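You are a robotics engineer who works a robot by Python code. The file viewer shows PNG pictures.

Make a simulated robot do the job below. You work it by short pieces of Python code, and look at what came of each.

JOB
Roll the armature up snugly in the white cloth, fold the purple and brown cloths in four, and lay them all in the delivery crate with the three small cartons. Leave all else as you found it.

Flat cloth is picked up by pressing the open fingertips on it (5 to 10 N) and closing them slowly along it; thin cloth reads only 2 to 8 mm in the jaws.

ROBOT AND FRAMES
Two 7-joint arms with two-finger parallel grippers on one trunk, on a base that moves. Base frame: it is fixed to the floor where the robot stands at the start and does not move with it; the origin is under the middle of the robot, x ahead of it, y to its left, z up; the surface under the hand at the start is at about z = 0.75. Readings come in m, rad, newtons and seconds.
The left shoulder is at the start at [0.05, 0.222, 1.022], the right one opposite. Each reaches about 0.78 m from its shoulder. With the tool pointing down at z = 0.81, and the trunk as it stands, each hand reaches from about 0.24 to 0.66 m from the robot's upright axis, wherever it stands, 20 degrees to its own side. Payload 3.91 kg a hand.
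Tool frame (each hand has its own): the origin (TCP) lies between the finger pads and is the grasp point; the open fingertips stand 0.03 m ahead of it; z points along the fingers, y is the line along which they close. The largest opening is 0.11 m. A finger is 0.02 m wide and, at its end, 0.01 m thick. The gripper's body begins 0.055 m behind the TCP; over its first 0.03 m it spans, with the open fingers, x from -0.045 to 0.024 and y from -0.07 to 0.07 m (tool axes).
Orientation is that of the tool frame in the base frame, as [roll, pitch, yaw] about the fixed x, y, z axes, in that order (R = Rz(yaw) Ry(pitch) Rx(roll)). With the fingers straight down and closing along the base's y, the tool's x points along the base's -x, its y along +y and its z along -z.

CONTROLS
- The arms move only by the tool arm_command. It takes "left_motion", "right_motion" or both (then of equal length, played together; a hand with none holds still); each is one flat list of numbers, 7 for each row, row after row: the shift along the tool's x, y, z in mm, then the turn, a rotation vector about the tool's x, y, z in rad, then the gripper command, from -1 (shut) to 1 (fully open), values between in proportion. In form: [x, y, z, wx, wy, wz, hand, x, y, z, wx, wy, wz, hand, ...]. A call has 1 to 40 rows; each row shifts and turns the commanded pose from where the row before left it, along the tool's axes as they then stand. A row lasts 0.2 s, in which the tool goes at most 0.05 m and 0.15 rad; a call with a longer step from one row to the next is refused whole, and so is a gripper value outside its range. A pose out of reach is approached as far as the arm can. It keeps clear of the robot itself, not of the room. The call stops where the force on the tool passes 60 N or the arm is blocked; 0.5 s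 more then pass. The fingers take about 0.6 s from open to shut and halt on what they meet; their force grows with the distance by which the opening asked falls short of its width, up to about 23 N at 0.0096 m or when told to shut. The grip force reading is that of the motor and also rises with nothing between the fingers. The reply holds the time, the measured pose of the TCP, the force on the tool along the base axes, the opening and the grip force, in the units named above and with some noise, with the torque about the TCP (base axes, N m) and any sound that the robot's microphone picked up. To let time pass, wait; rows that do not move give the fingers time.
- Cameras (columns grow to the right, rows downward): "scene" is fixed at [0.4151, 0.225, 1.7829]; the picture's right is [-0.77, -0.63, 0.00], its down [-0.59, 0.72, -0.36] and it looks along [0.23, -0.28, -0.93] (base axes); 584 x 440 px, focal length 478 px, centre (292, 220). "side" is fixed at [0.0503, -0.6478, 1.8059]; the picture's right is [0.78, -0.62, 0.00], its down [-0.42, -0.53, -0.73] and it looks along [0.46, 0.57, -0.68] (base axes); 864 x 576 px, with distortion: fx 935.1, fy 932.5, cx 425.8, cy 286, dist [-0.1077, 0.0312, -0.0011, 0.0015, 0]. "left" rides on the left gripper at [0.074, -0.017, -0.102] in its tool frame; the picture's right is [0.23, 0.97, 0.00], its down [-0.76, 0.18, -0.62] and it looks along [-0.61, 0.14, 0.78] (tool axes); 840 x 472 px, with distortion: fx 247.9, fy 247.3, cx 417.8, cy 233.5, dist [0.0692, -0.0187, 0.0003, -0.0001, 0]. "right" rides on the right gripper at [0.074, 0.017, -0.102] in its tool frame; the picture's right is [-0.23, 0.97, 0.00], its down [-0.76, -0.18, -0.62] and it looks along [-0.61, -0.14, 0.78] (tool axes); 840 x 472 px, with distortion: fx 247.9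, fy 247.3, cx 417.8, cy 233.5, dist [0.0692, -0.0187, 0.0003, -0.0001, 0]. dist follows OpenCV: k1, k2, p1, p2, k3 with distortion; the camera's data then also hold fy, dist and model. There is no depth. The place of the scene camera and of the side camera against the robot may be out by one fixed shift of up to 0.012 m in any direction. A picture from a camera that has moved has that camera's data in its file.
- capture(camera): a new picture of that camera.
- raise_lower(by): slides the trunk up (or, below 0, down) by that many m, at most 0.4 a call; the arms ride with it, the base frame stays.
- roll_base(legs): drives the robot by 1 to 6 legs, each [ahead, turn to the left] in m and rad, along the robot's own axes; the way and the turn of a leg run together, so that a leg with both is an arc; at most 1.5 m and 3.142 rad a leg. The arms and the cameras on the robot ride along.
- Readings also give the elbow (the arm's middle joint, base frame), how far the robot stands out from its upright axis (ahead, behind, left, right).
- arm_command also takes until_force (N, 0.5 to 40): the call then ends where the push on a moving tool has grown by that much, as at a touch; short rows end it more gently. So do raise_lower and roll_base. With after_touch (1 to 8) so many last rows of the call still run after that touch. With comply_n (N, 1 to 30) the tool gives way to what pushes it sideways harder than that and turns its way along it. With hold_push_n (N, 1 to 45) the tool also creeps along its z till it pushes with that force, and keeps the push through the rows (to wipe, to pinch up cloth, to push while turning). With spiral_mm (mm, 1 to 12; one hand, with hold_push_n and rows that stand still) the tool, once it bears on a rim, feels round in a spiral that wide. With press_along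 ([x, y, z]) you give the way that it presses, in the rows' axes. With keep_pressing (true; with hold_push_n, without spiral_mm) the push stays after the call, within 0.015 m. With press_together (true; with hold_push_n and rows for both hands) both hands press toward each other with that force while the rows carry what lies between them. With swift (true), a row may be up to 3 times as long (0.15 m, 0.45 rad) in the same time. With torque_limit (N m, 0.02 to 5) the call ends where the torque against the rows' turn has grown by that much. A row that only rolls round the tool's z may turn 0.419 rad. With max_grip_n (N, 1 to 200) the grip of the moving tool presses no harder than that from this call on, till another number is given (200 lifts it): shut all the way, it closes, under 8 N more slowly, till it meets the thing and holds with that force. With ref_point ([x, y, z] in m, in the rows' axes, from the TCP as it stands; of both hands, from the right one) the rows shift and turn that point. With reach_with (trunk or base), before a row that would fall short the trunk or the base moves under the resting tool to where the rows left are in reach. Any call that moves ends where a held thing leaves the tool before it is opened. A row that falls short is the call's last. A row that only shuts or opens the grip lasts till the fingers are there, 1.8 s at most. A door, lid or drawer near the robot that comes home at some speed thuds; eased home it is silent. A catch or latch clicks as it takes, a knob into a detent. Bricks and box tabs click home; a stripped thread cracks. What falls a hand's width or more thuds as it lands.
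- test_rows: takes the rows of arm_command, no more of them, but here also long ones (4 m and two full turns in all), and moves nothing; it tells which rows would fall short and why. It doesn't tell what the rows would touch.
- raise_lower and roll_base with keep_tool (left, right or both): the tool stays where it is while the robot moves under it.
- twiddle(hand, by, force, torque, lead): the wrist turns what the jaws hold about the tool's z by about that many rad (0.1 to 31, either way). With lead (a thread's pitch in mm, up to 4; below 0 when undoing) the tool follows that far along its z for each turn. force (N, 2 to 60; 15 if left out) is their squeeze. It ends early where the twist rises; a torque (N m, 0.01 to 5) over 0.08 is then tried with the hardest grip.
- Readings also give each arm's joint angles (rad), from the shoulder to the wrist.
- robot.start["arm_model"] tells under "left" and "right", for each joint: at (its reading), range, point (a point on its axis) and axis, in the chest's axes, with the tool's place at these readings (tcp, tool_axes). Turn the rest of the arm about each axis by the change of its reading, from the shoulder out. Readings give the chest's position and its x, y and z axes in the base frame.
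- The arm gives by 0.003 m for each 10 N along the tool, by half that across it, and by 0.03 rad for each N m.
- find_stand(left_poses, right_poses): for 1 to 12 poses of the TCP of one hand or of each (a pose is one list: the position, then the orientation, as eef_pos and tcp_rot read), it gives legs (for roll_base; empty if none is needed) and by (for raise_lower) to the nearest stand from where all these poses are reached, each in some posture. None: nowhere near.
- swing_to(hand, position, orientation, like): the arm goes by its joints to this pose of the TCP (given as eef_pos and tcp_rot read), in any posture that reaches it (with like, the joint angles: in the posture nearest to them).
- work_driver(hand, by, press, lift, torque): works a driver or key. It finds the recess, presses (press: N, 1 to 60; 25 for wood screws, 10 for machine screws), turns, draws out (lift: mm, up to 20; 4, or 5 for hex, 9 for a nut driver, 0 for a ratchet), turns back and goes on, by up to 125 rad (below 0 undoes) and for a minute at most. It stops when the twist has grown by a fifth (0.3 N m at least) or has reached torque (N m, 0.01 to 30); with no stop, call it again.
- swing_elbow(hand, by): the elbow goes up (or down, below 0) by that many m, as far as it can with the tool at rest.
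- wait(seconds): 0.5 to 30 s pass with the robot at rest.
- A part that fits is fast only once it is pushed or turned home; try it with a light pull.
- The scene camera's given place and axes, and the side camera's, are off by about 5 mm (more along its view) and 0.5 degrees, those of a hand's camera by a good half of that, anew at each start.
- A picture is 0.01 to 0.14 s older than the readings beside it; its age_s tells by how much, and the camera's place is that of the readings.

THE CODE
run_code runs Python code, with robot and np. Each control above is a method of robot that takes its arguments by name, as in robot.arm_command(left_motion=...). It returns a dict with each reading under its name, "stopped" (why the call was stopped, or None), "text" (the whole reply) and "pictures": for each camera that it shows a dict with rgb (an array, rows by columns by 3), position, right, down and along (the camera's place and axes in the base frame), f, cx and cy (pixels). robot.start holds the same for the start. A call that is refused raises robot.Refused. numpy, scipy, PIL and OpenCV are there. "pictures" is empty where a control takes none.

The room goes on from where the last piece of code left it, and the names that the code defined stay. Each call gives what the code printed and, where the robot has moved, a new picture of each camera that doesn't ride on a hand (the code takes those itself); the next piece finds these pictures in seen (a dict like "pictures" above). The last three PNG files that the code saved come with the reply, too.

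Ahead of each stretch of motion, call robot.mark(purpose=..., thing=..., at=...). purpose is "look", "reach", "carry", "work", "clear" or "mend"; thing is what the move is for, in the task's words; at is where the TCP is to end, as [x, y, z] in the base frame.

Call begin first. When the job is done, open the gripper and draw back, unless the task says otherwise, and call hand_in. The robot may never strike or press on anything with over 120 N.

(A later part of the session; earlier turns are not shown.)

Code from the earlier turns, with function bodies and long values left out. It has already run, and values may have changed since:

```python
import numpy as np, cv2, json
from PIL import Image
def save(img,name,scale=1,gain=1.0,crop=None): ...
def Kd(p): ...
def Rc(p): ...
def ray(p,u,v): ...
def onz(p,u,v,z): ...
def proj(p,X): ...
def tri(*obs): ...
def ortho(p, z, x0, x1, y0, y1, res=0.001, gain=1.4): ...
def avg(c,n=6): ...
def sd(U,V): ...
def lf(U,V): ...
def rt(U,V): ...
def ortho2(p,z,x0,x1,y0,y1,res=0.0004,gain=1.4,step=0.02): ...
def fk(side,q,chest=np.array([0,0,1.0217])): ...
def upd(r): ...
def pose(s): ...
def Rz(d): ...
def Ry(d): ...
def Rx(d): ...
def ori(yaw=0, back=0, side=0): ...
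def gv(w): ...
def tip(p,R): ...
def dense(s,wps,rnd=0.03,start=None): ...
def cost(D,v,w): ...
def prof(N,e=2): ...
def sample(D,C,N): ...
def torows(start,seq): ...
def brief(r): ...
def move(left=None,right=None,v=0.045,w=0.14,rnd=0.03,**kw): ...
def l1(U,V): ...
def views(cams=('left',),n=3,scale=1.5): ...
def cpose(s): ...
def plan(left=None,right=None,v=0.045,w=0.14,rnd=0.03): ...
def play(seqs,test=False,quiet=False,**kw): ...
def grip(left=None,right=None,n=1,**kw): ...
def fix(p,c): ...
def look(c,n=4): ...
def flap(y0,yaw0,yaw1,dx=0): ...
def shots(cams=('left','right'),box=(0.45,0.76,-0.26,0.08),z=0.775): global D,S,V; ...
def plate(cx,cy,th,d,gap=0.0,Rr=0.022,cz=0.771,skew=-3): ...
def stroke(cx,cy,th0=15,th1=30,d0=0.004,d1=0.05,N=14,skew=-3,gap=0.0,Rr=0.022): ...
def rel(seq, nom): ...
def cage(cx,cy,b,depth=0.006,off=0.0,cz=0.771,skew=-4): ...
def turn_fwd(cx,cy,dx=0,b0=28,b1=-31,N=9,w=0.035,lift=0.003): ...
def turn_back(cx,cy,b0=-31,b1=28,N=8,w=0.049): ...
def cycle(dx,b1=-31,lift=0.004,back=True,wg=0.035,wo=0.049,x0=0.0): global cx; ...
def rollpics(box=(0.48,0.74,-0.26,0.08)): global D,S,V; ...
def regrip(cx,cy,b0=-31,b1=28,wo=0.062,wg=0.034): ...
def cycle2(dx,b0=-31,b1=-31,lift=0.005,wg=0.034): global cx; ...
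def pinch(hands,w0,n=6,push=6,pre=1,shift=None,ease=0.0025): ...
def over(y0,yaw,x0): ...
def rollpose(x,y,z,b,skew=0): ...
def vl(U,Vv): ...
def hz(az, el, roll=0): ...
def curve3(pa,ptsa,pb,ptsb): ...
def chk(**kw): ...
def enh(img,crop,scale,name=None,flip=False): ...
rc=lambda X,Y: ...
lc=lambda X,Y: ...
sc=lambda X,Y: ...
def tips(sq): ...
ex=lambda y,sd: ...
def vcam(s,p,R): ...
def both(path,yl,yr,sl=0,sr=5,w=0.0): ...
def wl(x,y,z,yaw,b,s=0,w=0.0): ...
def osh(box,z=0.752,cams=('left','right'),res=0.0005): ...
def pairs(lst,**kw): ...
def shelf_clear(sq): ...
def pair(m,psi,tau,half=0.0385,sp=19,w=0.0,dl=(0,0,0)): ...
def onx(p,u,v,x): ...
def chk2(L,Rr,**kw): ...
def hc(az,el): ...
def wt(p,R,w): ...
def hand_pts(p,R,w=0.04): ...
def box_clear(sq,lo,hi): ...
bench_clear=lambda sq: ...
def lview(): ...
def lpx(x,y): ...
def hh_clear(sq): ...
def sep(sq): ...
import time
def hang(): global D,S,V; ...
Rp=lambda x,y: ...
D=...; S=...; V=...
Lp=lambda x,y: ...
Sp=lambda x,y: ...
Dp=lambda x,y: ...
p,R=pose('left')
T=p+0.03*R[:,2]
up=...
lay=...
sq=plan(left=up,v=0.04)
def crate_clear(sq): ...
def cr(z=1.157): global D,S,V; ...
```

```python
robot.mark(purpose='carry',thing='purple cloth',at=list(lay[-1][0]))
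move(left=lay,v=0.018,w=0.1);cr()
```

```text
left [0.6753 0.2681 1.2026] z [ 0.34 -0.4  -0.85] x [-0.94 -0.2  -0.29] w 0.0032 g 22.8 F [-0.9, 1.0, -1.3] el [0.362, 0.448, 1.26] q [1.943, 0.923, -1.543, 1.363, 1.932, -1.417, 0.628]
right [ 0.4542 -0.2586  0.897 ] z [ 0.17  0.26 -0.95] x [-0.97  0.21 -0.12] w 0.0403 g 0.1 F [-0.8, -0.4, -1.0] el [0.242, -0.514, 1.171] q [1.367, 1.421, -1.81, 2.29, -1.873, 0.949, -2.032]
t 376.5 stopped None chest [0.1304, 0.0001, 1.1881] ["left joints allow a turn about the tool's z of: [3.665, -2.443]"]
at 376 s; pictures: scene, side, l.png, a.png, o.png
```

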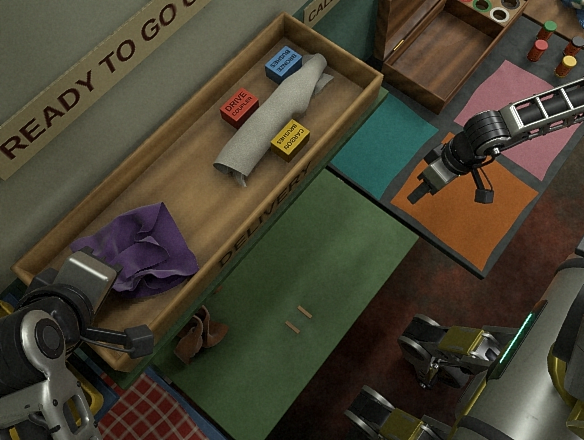

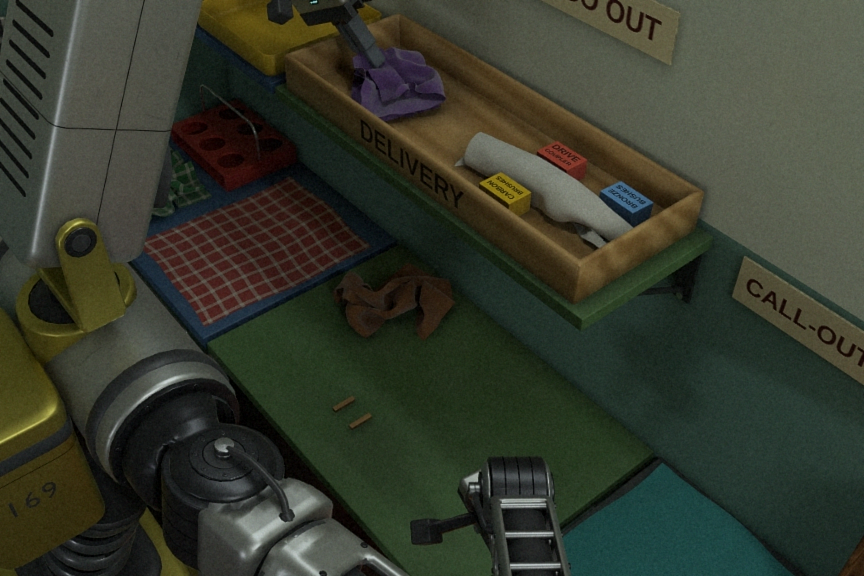

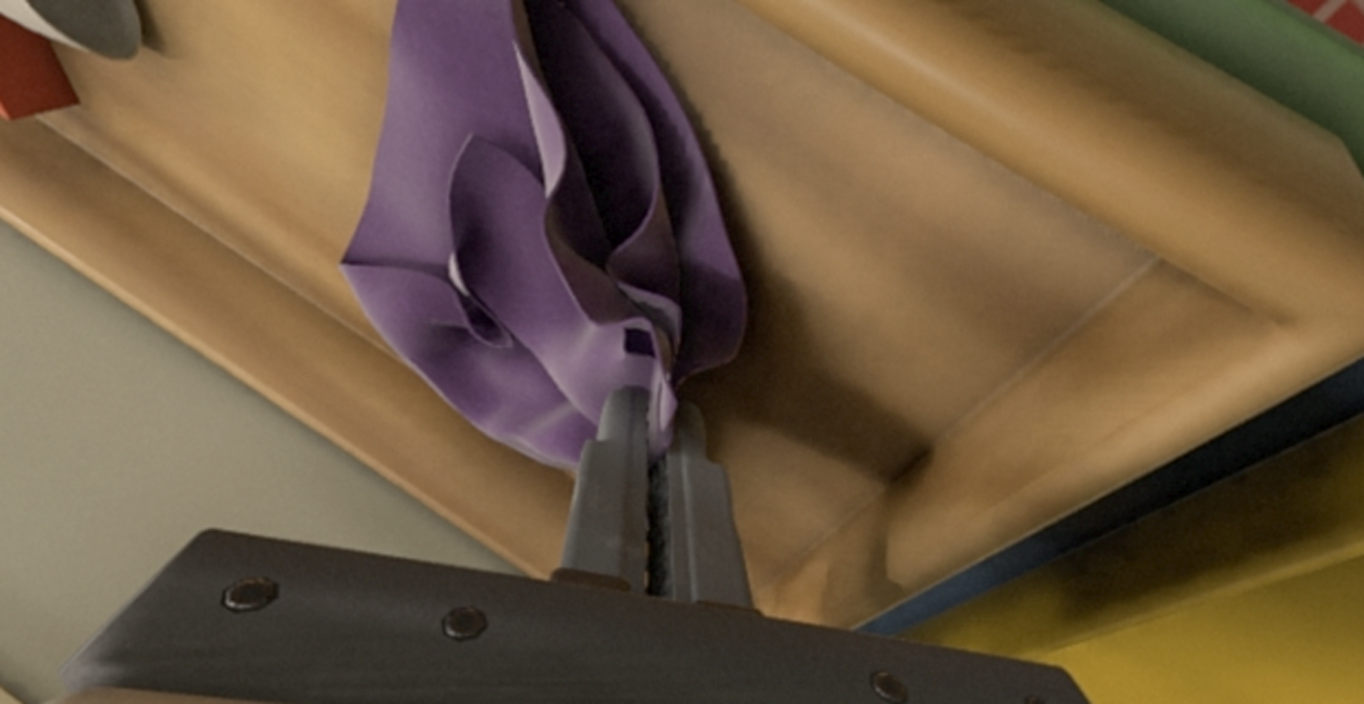

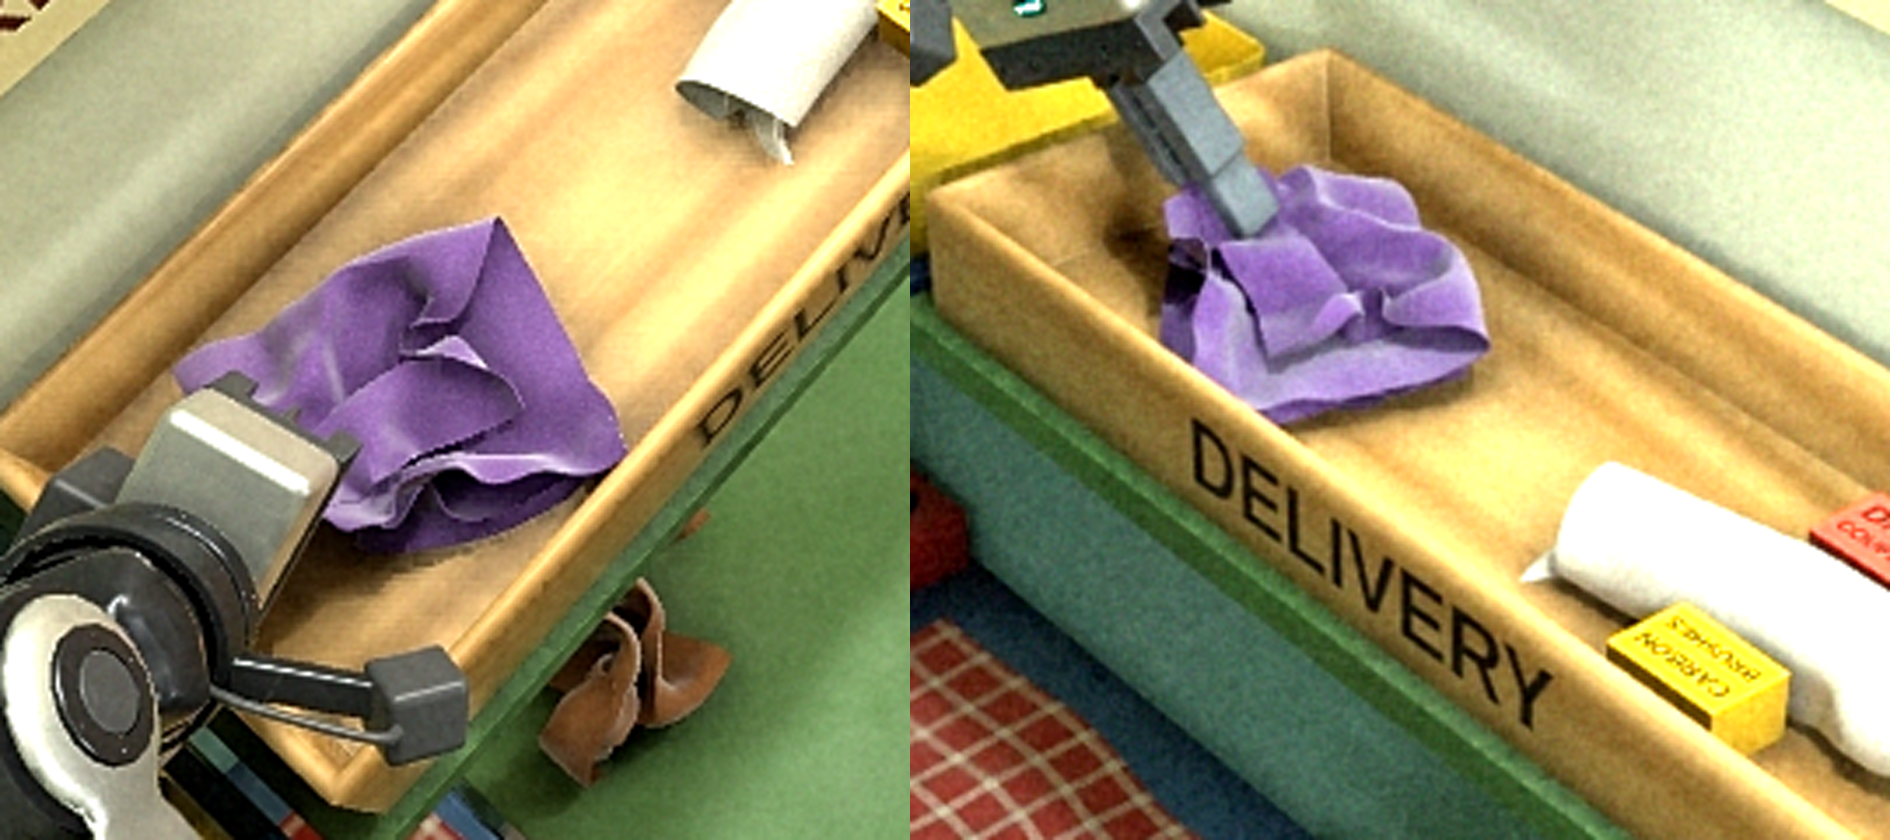

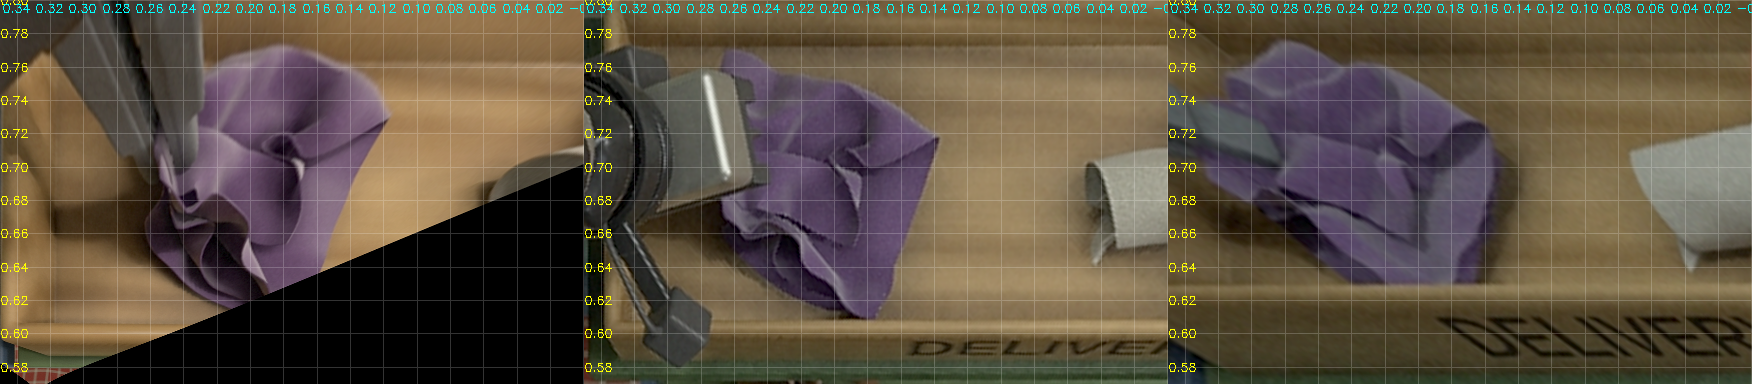

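```python
def dense_pts(p,R,w):
    a=[((0,0,-0.19),0.055),((0,0,-0.14),0.045),((0.08,0.017,-0.105),0.022),((0.08,-0.017,-0.105),0.022)]
    a+=[((x,y,z),0.0) for x in np.linspace(-0.045,0.024,5) for y in np.linspace(-0.07,0.07,15) for z in(-0.055,-0.08,-0.11)]
    for z in np.linspace(0.03,-0.055,12):
        t=0.01 if z>0.018 else(0.015 if z>-0.01 else 0.022)
        a+=[((x,sg*(w/2+t),z),0.0) for x in(-0.011,0.011) for sg in(-1,1)]
    P=np.array([c for c,r in a]);return p+P@R.T,np.array([r for c,r in a])
BOX=dict(front=((0.577,-0.23,1.12),(0.598,0.333,1.194)),end=((0.588,0.321,1.12),(0.79,0.333,1.194)),wall=((0.785,-1,0.7),(0.9,1,2)),back=((0.775,-0.23,1.12),(0.79,0.333,1.194)),tray=((0.57,0.36,1.10),(0.79,0.8,1.185)),roll=((0.64,-0.2,1.15),(0.72,0.056,1.21)),floor=((0.577,-0.23,1.12),(0.79,0.345,1.152)))
def crate_clear(sq):
    o={k:9 for k in BOX}
    for s,q in sq.items():
        for p,R,w in q:
            P,r=dense_pts(p,R,w)
            for k,(lo,hi) in BOX.items():
                d=np.linalg.norm(np.maximum(np.maximum(np.array(lo)-P,P-np.array(hi)),0),axis=1)-r
                o[k]=min(o[k],round(float(d.min()),3))
    return o
for y,z,sd in((0.268,1.166,-28),(0.265,1.166,-25),(0.262,1.166,-22)):
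    print(y,z,sd,crate_clear({'left':[wl(0.691,y,z,-3,15,sd,0.02)]}))
```

```text
0.268 1.166 -28 {'front': 0.037, 'end': 0.001, 'wall': 0.069, 'back': 0.072, 'tray': 0.015, 'roll': 0.193, 'floor': 0.002}
0.265 1.166 -25 {'front': 0.041, 'end': 0.006, 'wall': 0.069, 'back': 0.072, 'tray': 0.021, 'roll': 0.186, 'floor': 0.003}
0.262 1.166 -22 {'front': 0.044, 'end': 0.012, 'wall': 0.069, 'back': 0.072, 'tray': 0.026, 'roll': 0.178, 'floor': 0.004}
at 376 s; pictures: none, as the robot has not moved
```

```python
p,R=pose('left');print(p+0.03*R[:,2])
dn=[wl(0.691,0.265,1.167,-3,16,-24)]
off=[wl(0.688,0.272,1.185,-3,16,-23,0.024),wl(0.675,0.275,1.225,-3,18,-18,0.03),wl(0.66,0.26,1.25,0,20,-12,0.036)]
print(chk(left=dn+off),crate_clear(plan(left=dn+off,v=0.01)))
robot.mark(purpose='carry',thing='purple cloth',at=list(dn[-1][0]))
move(left=dn,v=0.01,quiet=True)
robot.mark(purpose='clear',thing='purple cloth',at=list(off[-1][0]))
grip(left=0.02,quiet=True)
move(left=off,v=0.018);time.sleep(1);cr()
```

```text
[0.6855935  0.25624239 1.17703751]
5 rows: every row is in reach {'front': 0.045, 'end': 0.017, 'wall': 0.075, 'back': 0.076, 'tray': 0.028, 'roll': 0.179, 'floor': 0.015}
left [0.6495 0.2674 1.2754] z [ 0.34 -0.19 -0.92] x [-0.94 -0.07 -0.34] w 0.0365 g 0.1 F [1.5, 1.1, -2.3] el [0.365, 0.425, 1.306] q [2.14, 0.813, -1.56, 1.312, 1.84, -1.669, 0.609]
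right [ 0.4542 -0.2588  0.8969] z [ 0.17  0.26 -0.95] x [-0.97  0.21 -0.12] w 0.0403 g 0.0 F [-0.6, -0.6, -1.4] el [0.242, -0.514, 1.17] q [1.367, 1.421, -1.81, 2.29, -1.871, 0.951, -2.032]
t 380.0 stopped None chest [0.1303, -0.0001, 1.1879] ["left joints allow a turn about the tool's z of: [3.491, -2.443]"]
at 380 s; pictures: scene, side, l.png, a.png, o.png
```

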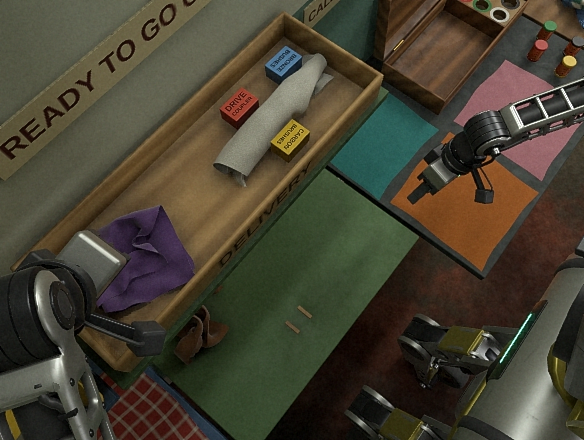

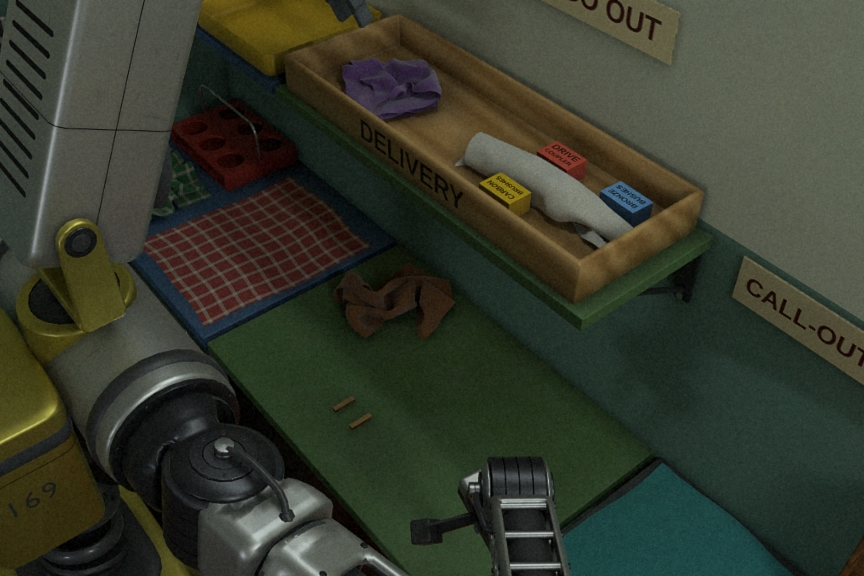

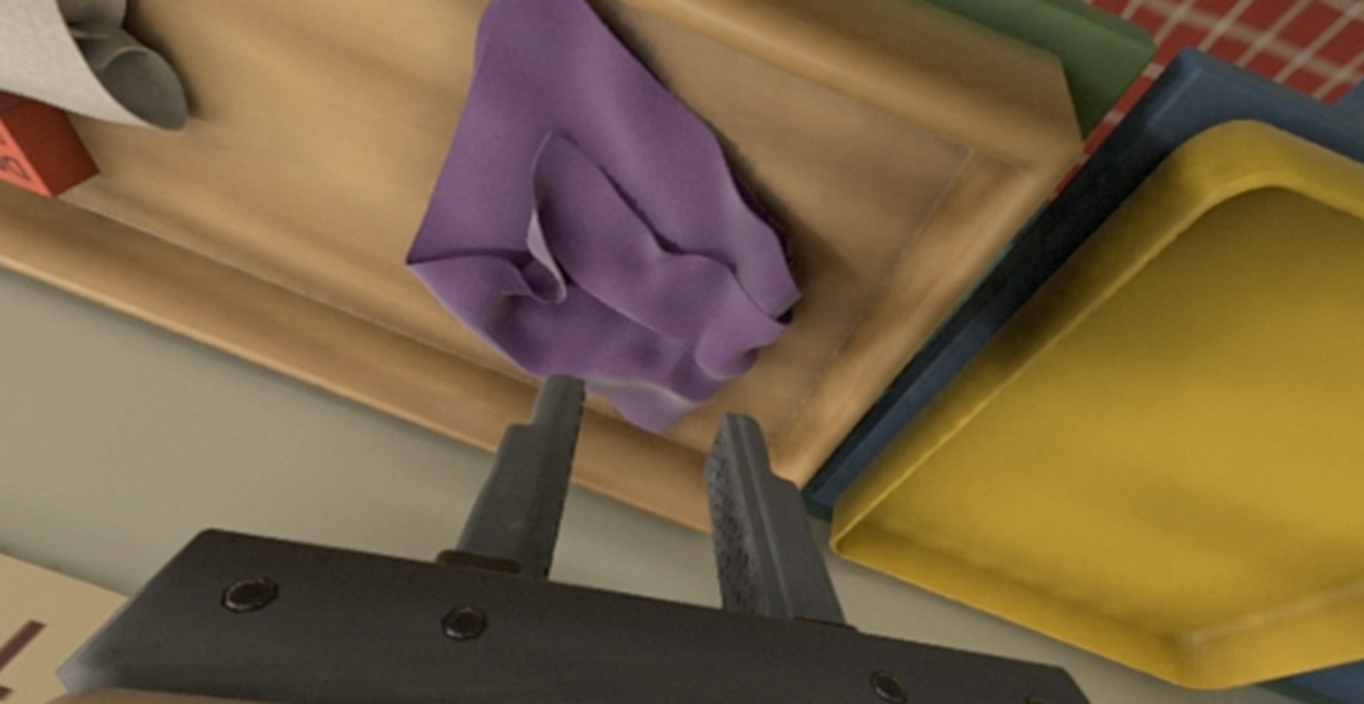

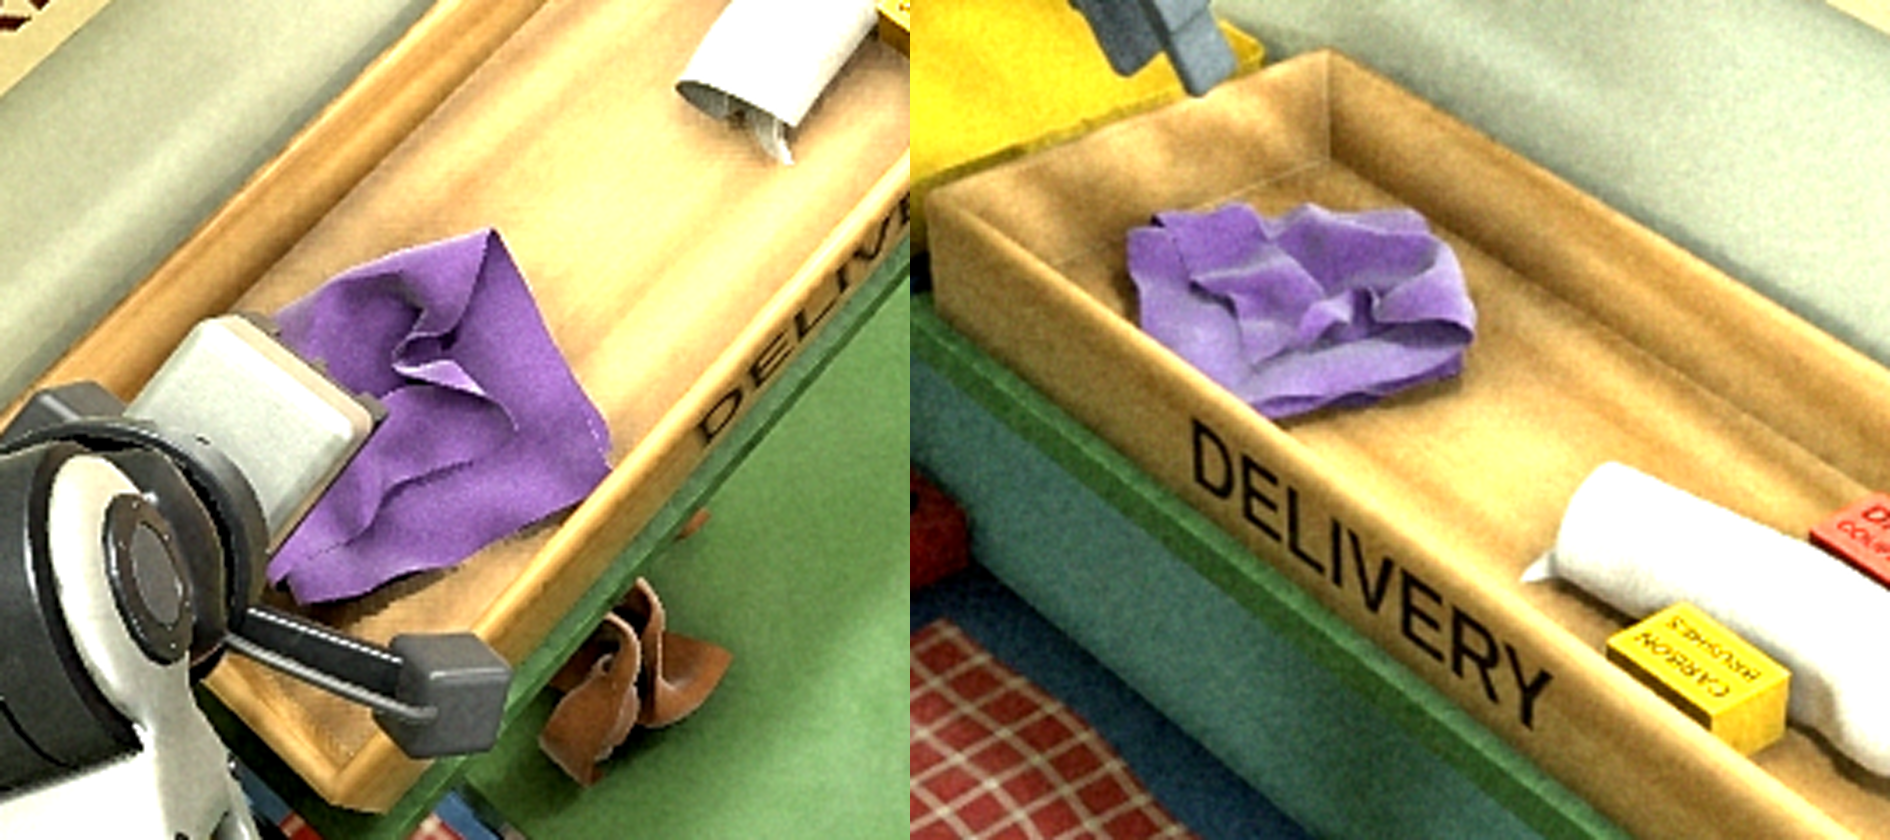

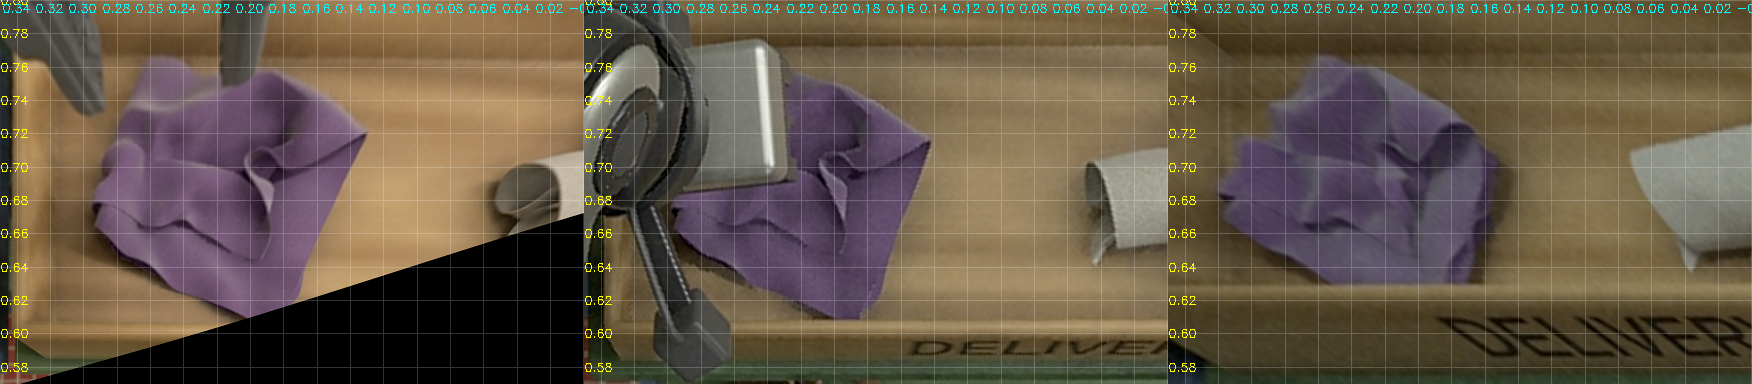

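```python
V=views(('left',),n=4);S=look('scene',6);D=look('side',6)
enh(V['left']['rgb'],(290,0,500,210),5,'l.png')
a=enh(S['rgb'],(100,195,205,315),8);b=enh(D['rgb'],(335,40,455,136),10)
Image.fromarray(np.hstack([a,b])).save('a.png')
```

```text
at 380 s; pictures: l.png
```

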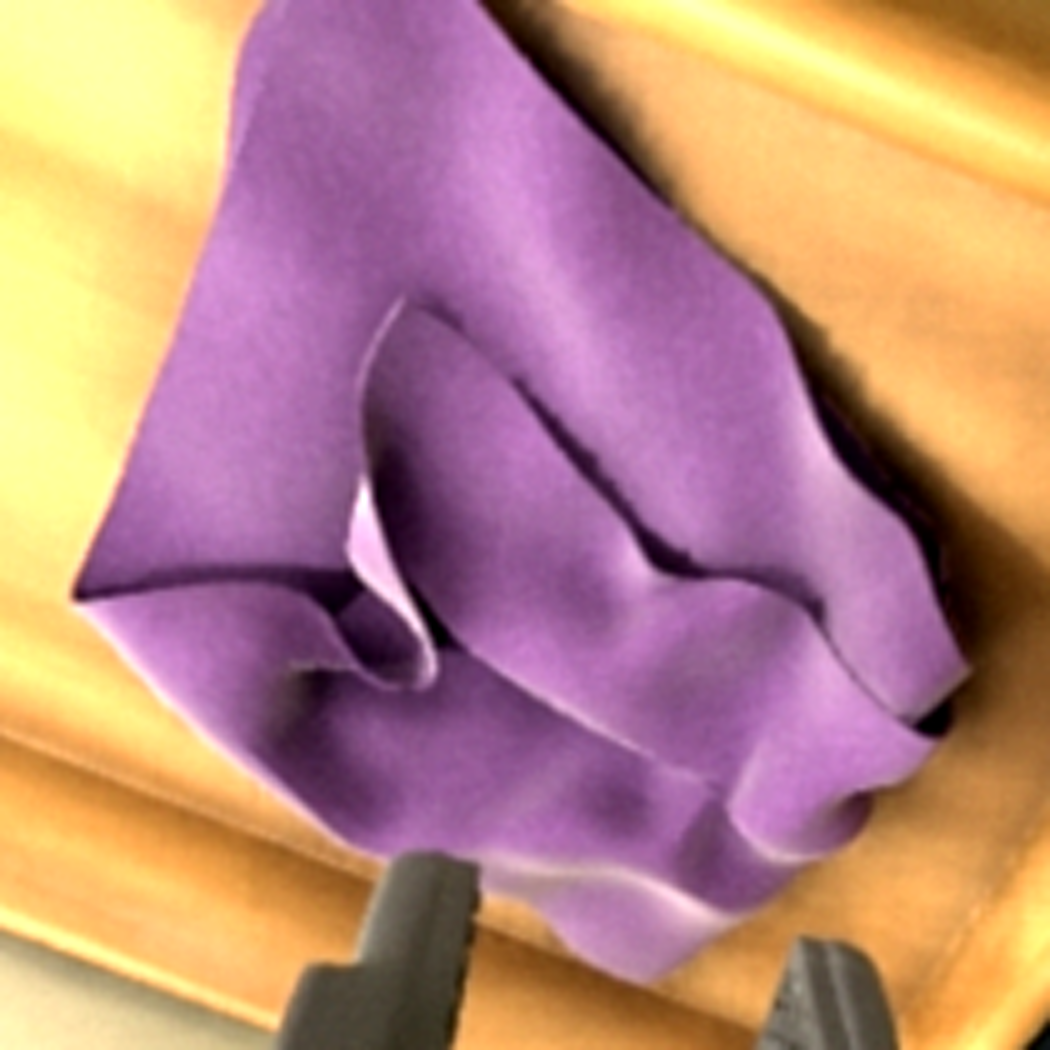

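```python
a=enh(S['rgb'],(100,195,205,315),8);b=enh(D['rgb'],(335,40,455,136),10)
print(a.shape,b.shape)
Image.fromarray(np.hstack([a,b])).save('b.png')
```

```text
(960, 840, 3) (960, 1200, 3)
at 380 s; pictures: none, as the robot has not moved
```

View b.png

```text
The path b.png is not an absolute path, it should start with `/`. Maybe you meant /b.png?
```

```python
import os;print(os.getcwd(),[(f,os.path.getsize(f)) for f in os.listdir('.') if f.endswith('.png')][:20])
a=enh(S['rgb'],(100,195,205,315),7);b=enh(D['rgb'],(335,35,455,140),8)
Image.fromarray(np.hstack([a,b])).save('a.png')
```

```text
/workdir/runs/start0 [('r.png', 671781), ('o_scene.png', 521404), ('a.png', 1418884), ('o_left.png', 453264), ('s.png', 696844), ('l.png', 797673), ('o.png', 685211), ('o_side.png', 559411), ('o_right.png', 328339), ('b.png', 1418884)]
at 380 s; pictures: a.png
```

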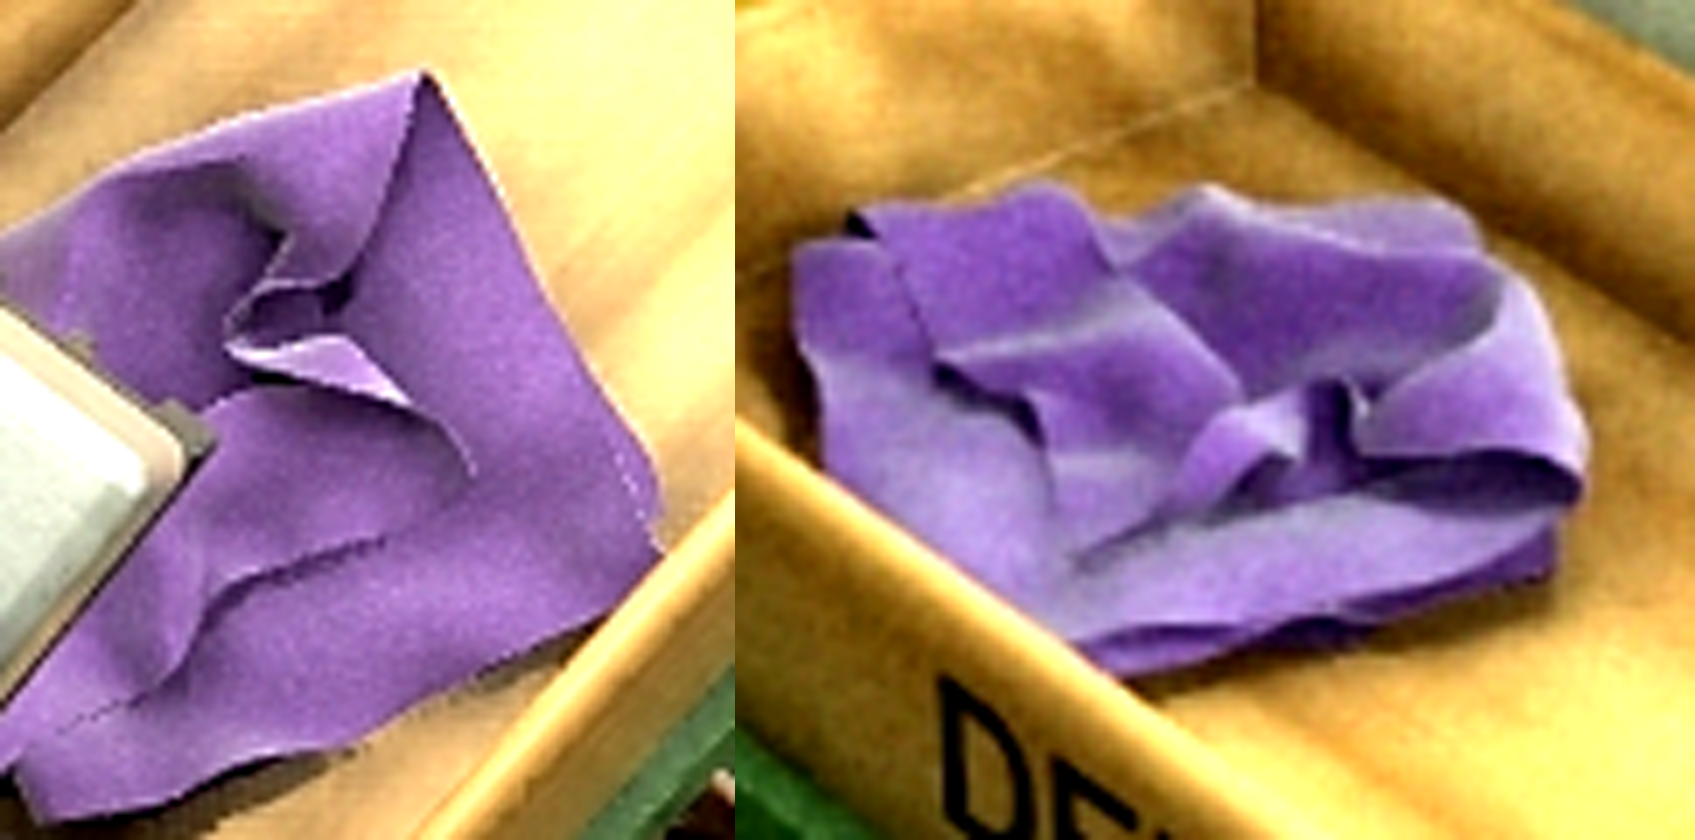

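```python
Lp=lambda x,y:(V['left'],290+x/5,y/5)
Sp=lambda x,y:(S,100+x/7,195+y/7);Dp=lambda x,y:(D,335+(x-735)/8,35+y/8)
for n,o in dict(Dtip=(Lp(405,297),Sp(472,478),Dp(1075,572)),twist=(Lp(365,480),Sp(410,405),Dp(1185,465)),top=(Lp(420,635),Sp(270,372),Dp(1240,405)),loop=(Lp(425,685),Sp(228,335),Dp(1305,385)),
   foldend=(Lp(75,600),Sp(425,72),Dp(1585,480)),hem2=(Lp(970,672),Sp(45,822),Dp(795,245)),wave=(Lp(665,572),Sp(212,592),Dp(1030,395))).items():
    print(n,tri(*o),tri(o[1],o[2])[0])
print('C',onz(S,100+662/7,195+550/7,1.162).round(3),'A',onz(S,100+660/7,195+495/7,1.157).round(3))
```

```text
Dtip (array([0.6436, 0.1968, 1.1596]), [0.0013, 0.0024, 0.0016]) [0.6448 0.198  1.1583]
twist (array([0.6624, 0.1951, 1.1718]), [0.0009, 0.0016, 0.0008]) [0.6619 0.1948 1.1718]
top (array([0.6852, 0.2067, 1.1712]), [0.0016, 0.0014, 0.0021]) [0.6858 0.208  1.1693]
loop (array([0.6978, 0.2069, 1.1691]), [0.0008, 0.0012, 0.001]) [0.6985 0.2077 1.1683]
foldend (array([0.7046, 0.1446, 1.1763]), [0.0014, 0.0007, 0.0009]) [0.7054 0.1451 1.1764]
hem2 (array([0.6552, 0.2927, 1.1724]), [0.0011, 0.0009, 0.0006]) [0.6555 0.2938 1.1716]
wave (array([0.6669, 0.2433, 1.1612]), [0.0018, 0.0018, 0.0002]) [0.6683 0.2449 1.16  ]
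C [0.607 0.185 1.162] A [0.617 0.177 1.157]
at 380 s; pictures: none, as the robot has not moved
```

```python
wp=[wl(0.664,0.205,1.21,15,8,-3,0.032),wl(0.666,0.194,1.178,18,4,0,0.032),wl(0.666,0.193,1.1595,18,3,0,0.032)]
sq=plan(left=wp,v=0.02);t=play(sq,test=True);print(crate_clear(sq))
robot.mark(purpose='mend',thing='purple cloth top corner',at=list(wp[-1][0]))
play(sq);cr(1.16)
```

```text
8 rows: every row is in reach
{'front': 0.045, 'end': 0.059, 'wall': 0.059, 'back': 0.073, 'tray': 0.095, 'roll': 0.072, 'floor': 0.007}
left [0.6644 0.1945 1.1867] z [ 0.05  0.   -1.  ] x [-0.95 -0.31 -0.04] w 0.0333 g 0.1 F [-1.0, 0.9, 0.8] el [0.424, 0.35, 1.302] q [2.021, 0.51, -1.703, 1.157, 1.866, -1.773, 0.969]
right [ 0.4542 -0.2587  0.8969] z [ 0.17  0.26 -0.95] x [-0.97  0.21 -0.12] w 0.0403 g 0.2 F [-1.1, -3.3, -1.3] el [0.242, -0.514, 1.17] q [1.368, 1.422, -1.808, 2.29, -1.871, 0.951, -2.032]
t 382.1 stopped None chest [0.1304, -0.0, 1.1873] ["left joints allow a turn about the tool's z of: [4.014, -2.094]"]
at 382 s; pictures: scene, side, l.png, a.png, o.png
```

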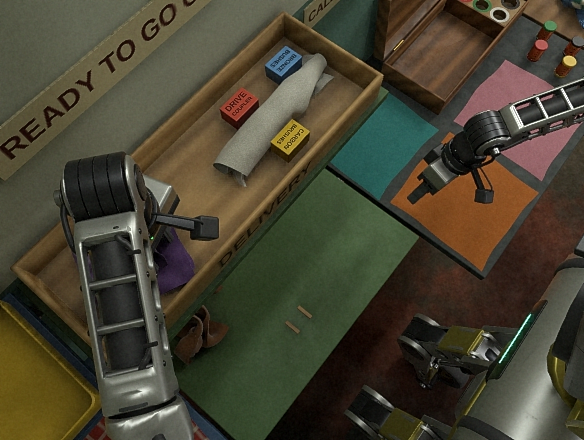

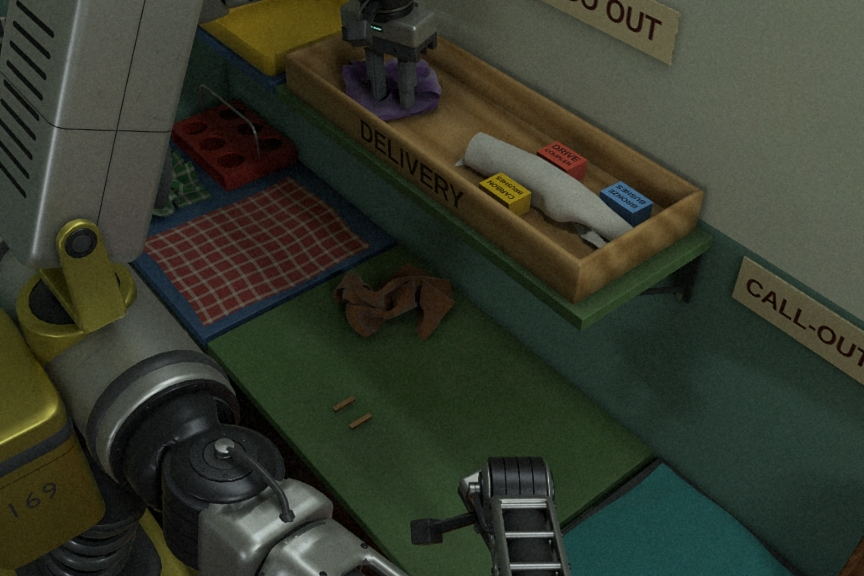

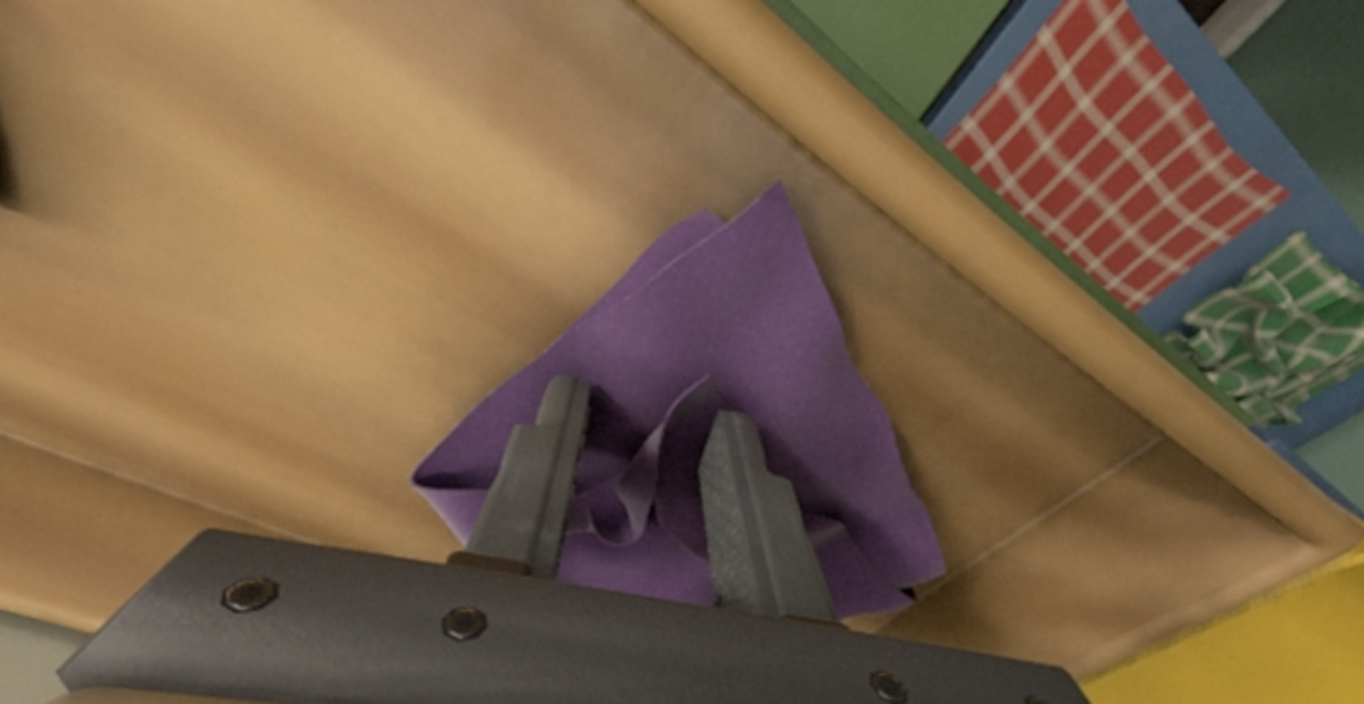

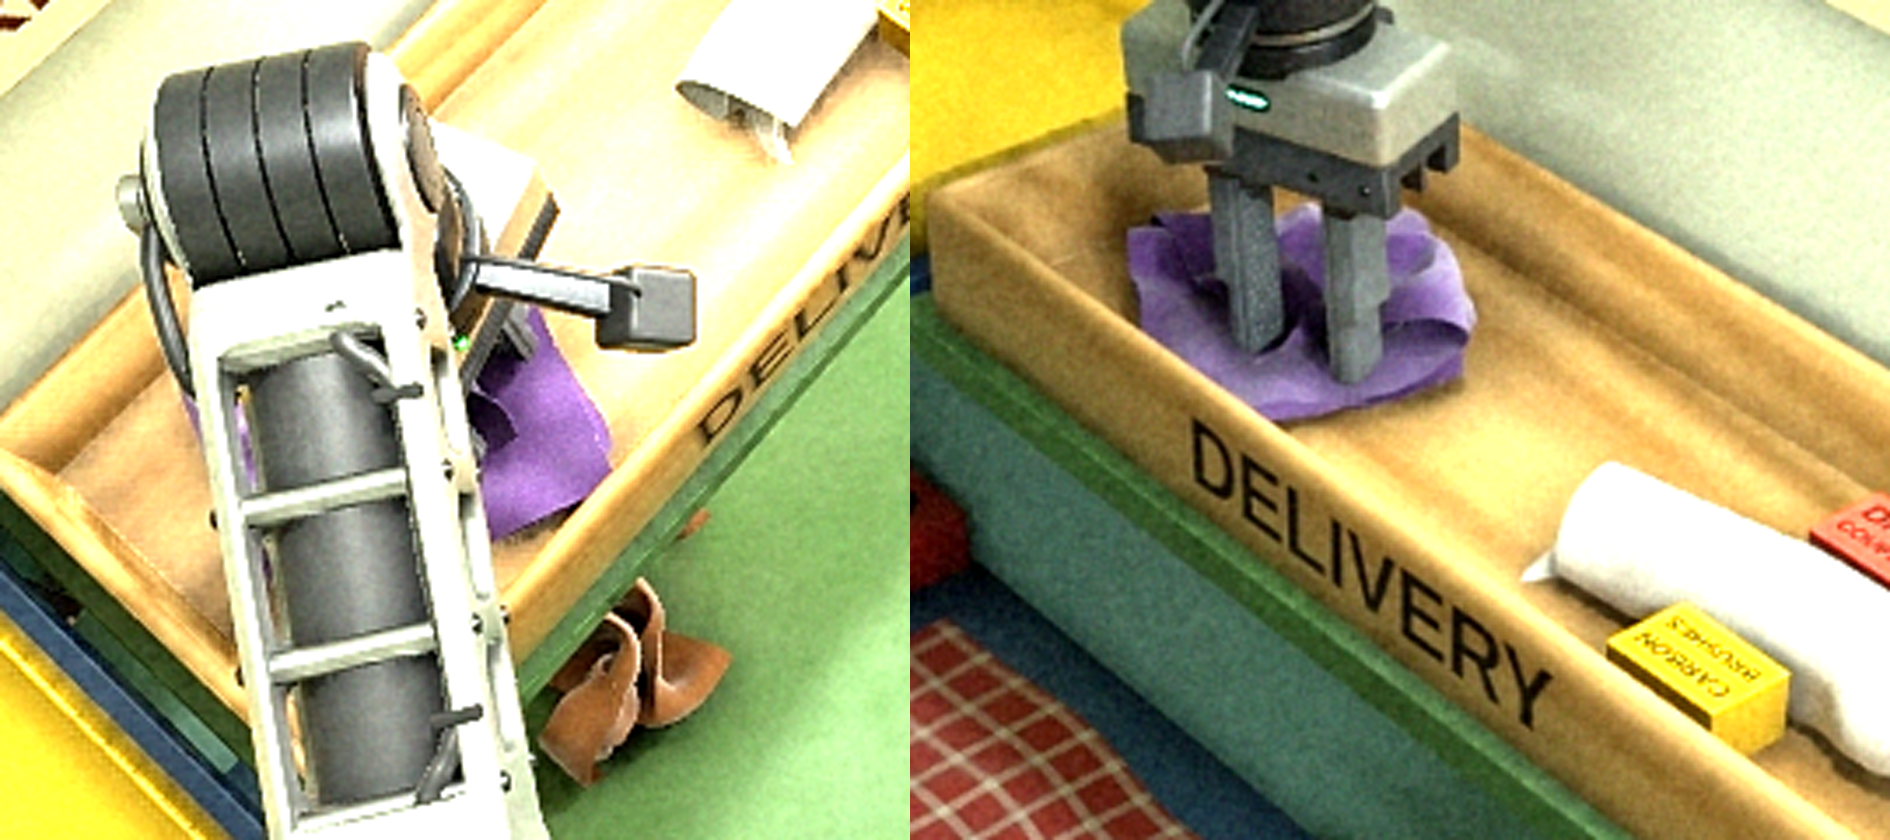

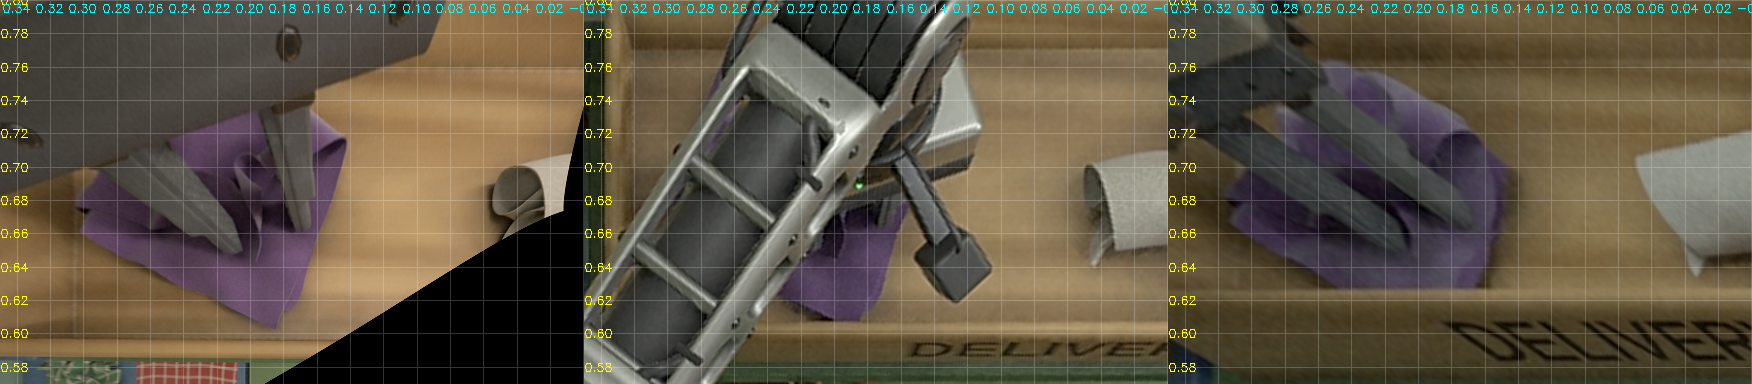

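```python
a=wl(0.666,0.193,1.161,18,3,0,0.0)
p0,R0_=cpose('left')
play({'left':[(p0+(a[0]-p0)*min(1,(i+1)/2),a[1],0.032*(1-(i+1)/4)) for i in range(4)]+[a]})
wp=[wl(0.660,0.191,1.168,18,3),wl(0.634,0.182,1.168,22,3)]
sq=plan(left=wp,v=0.008,rnd=0.004);print(crate_clear(sq))
robot.mark(purpose='mend',thing='purple cloth top corner',at=list(wp[-1][0]))
play(sq);cr(1.16)
```

```text
left [0.6645 0.1946 1.1888] z [ 0.05  0.   -1.  ] x [-0.95 -0.31 -0.04] w 0.0017 g 23.5 F [-1.9, 1.1, -1.0] el [0.424, 0.349, 1.303] q [2.023, 0.508, -1.702, 1.152, 1.868, -1.778, 0.967]
right [ 0.4542 -0.2587  0.897 ] z [ 0.17  0.26 -0.95] x [-0.97  0.21 -0.12] w 0.0403 g 0.2 F [-1.1, -3.3, -1.3] el [0.242, -0.514, 1.17] q [1.368, 1.422, -1.808, 2.29, -1.871, 0.951, -2.032]
t 389.1 stopped None chest [0.1304, -0.0, 1.1873] ["left joints allow a turn about the tool's z of: [4.014, -2.094]"]
{'front': 0.019, 'end': 0.073, 'wall': 0.061, 'back': 0.077, 'tray': 0.108, 'roll': 0.068, 'floor': 0.011}
left [0.6328 0.1836 1.1952] z [ 0.05 -0.   -1.  ] x [-0.92 -0.38 -0.04] w 0.0017 g 23.0 F [-0.4, 0.5, 0.3] el [0.411, 0.365, 1.311] q [2.073, 0.565, -1.71, 1.321, 1.92, -1.768, 1.152]
right [ 0.4542 -0.2587  0.8969] z [ 0.17  0.26 -0.95] x [-0.97  0.21 -0.12] w 0.0403 g 0.1 F [-1.1, -3.3, -1.4] el [0.242, -0.514, 1.17] q [1.367, 1.422, -1.808, 2.29, -1.871, 0.951, -2.032]
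t 391.0 stopped None chest [0.1304, -0.0, 1.1874] ["left joints allow a turn about the tool's z of: [4.189, -1.92]"]
at 391 s; pictures: scene, side, l.png, a.png, o.png
```

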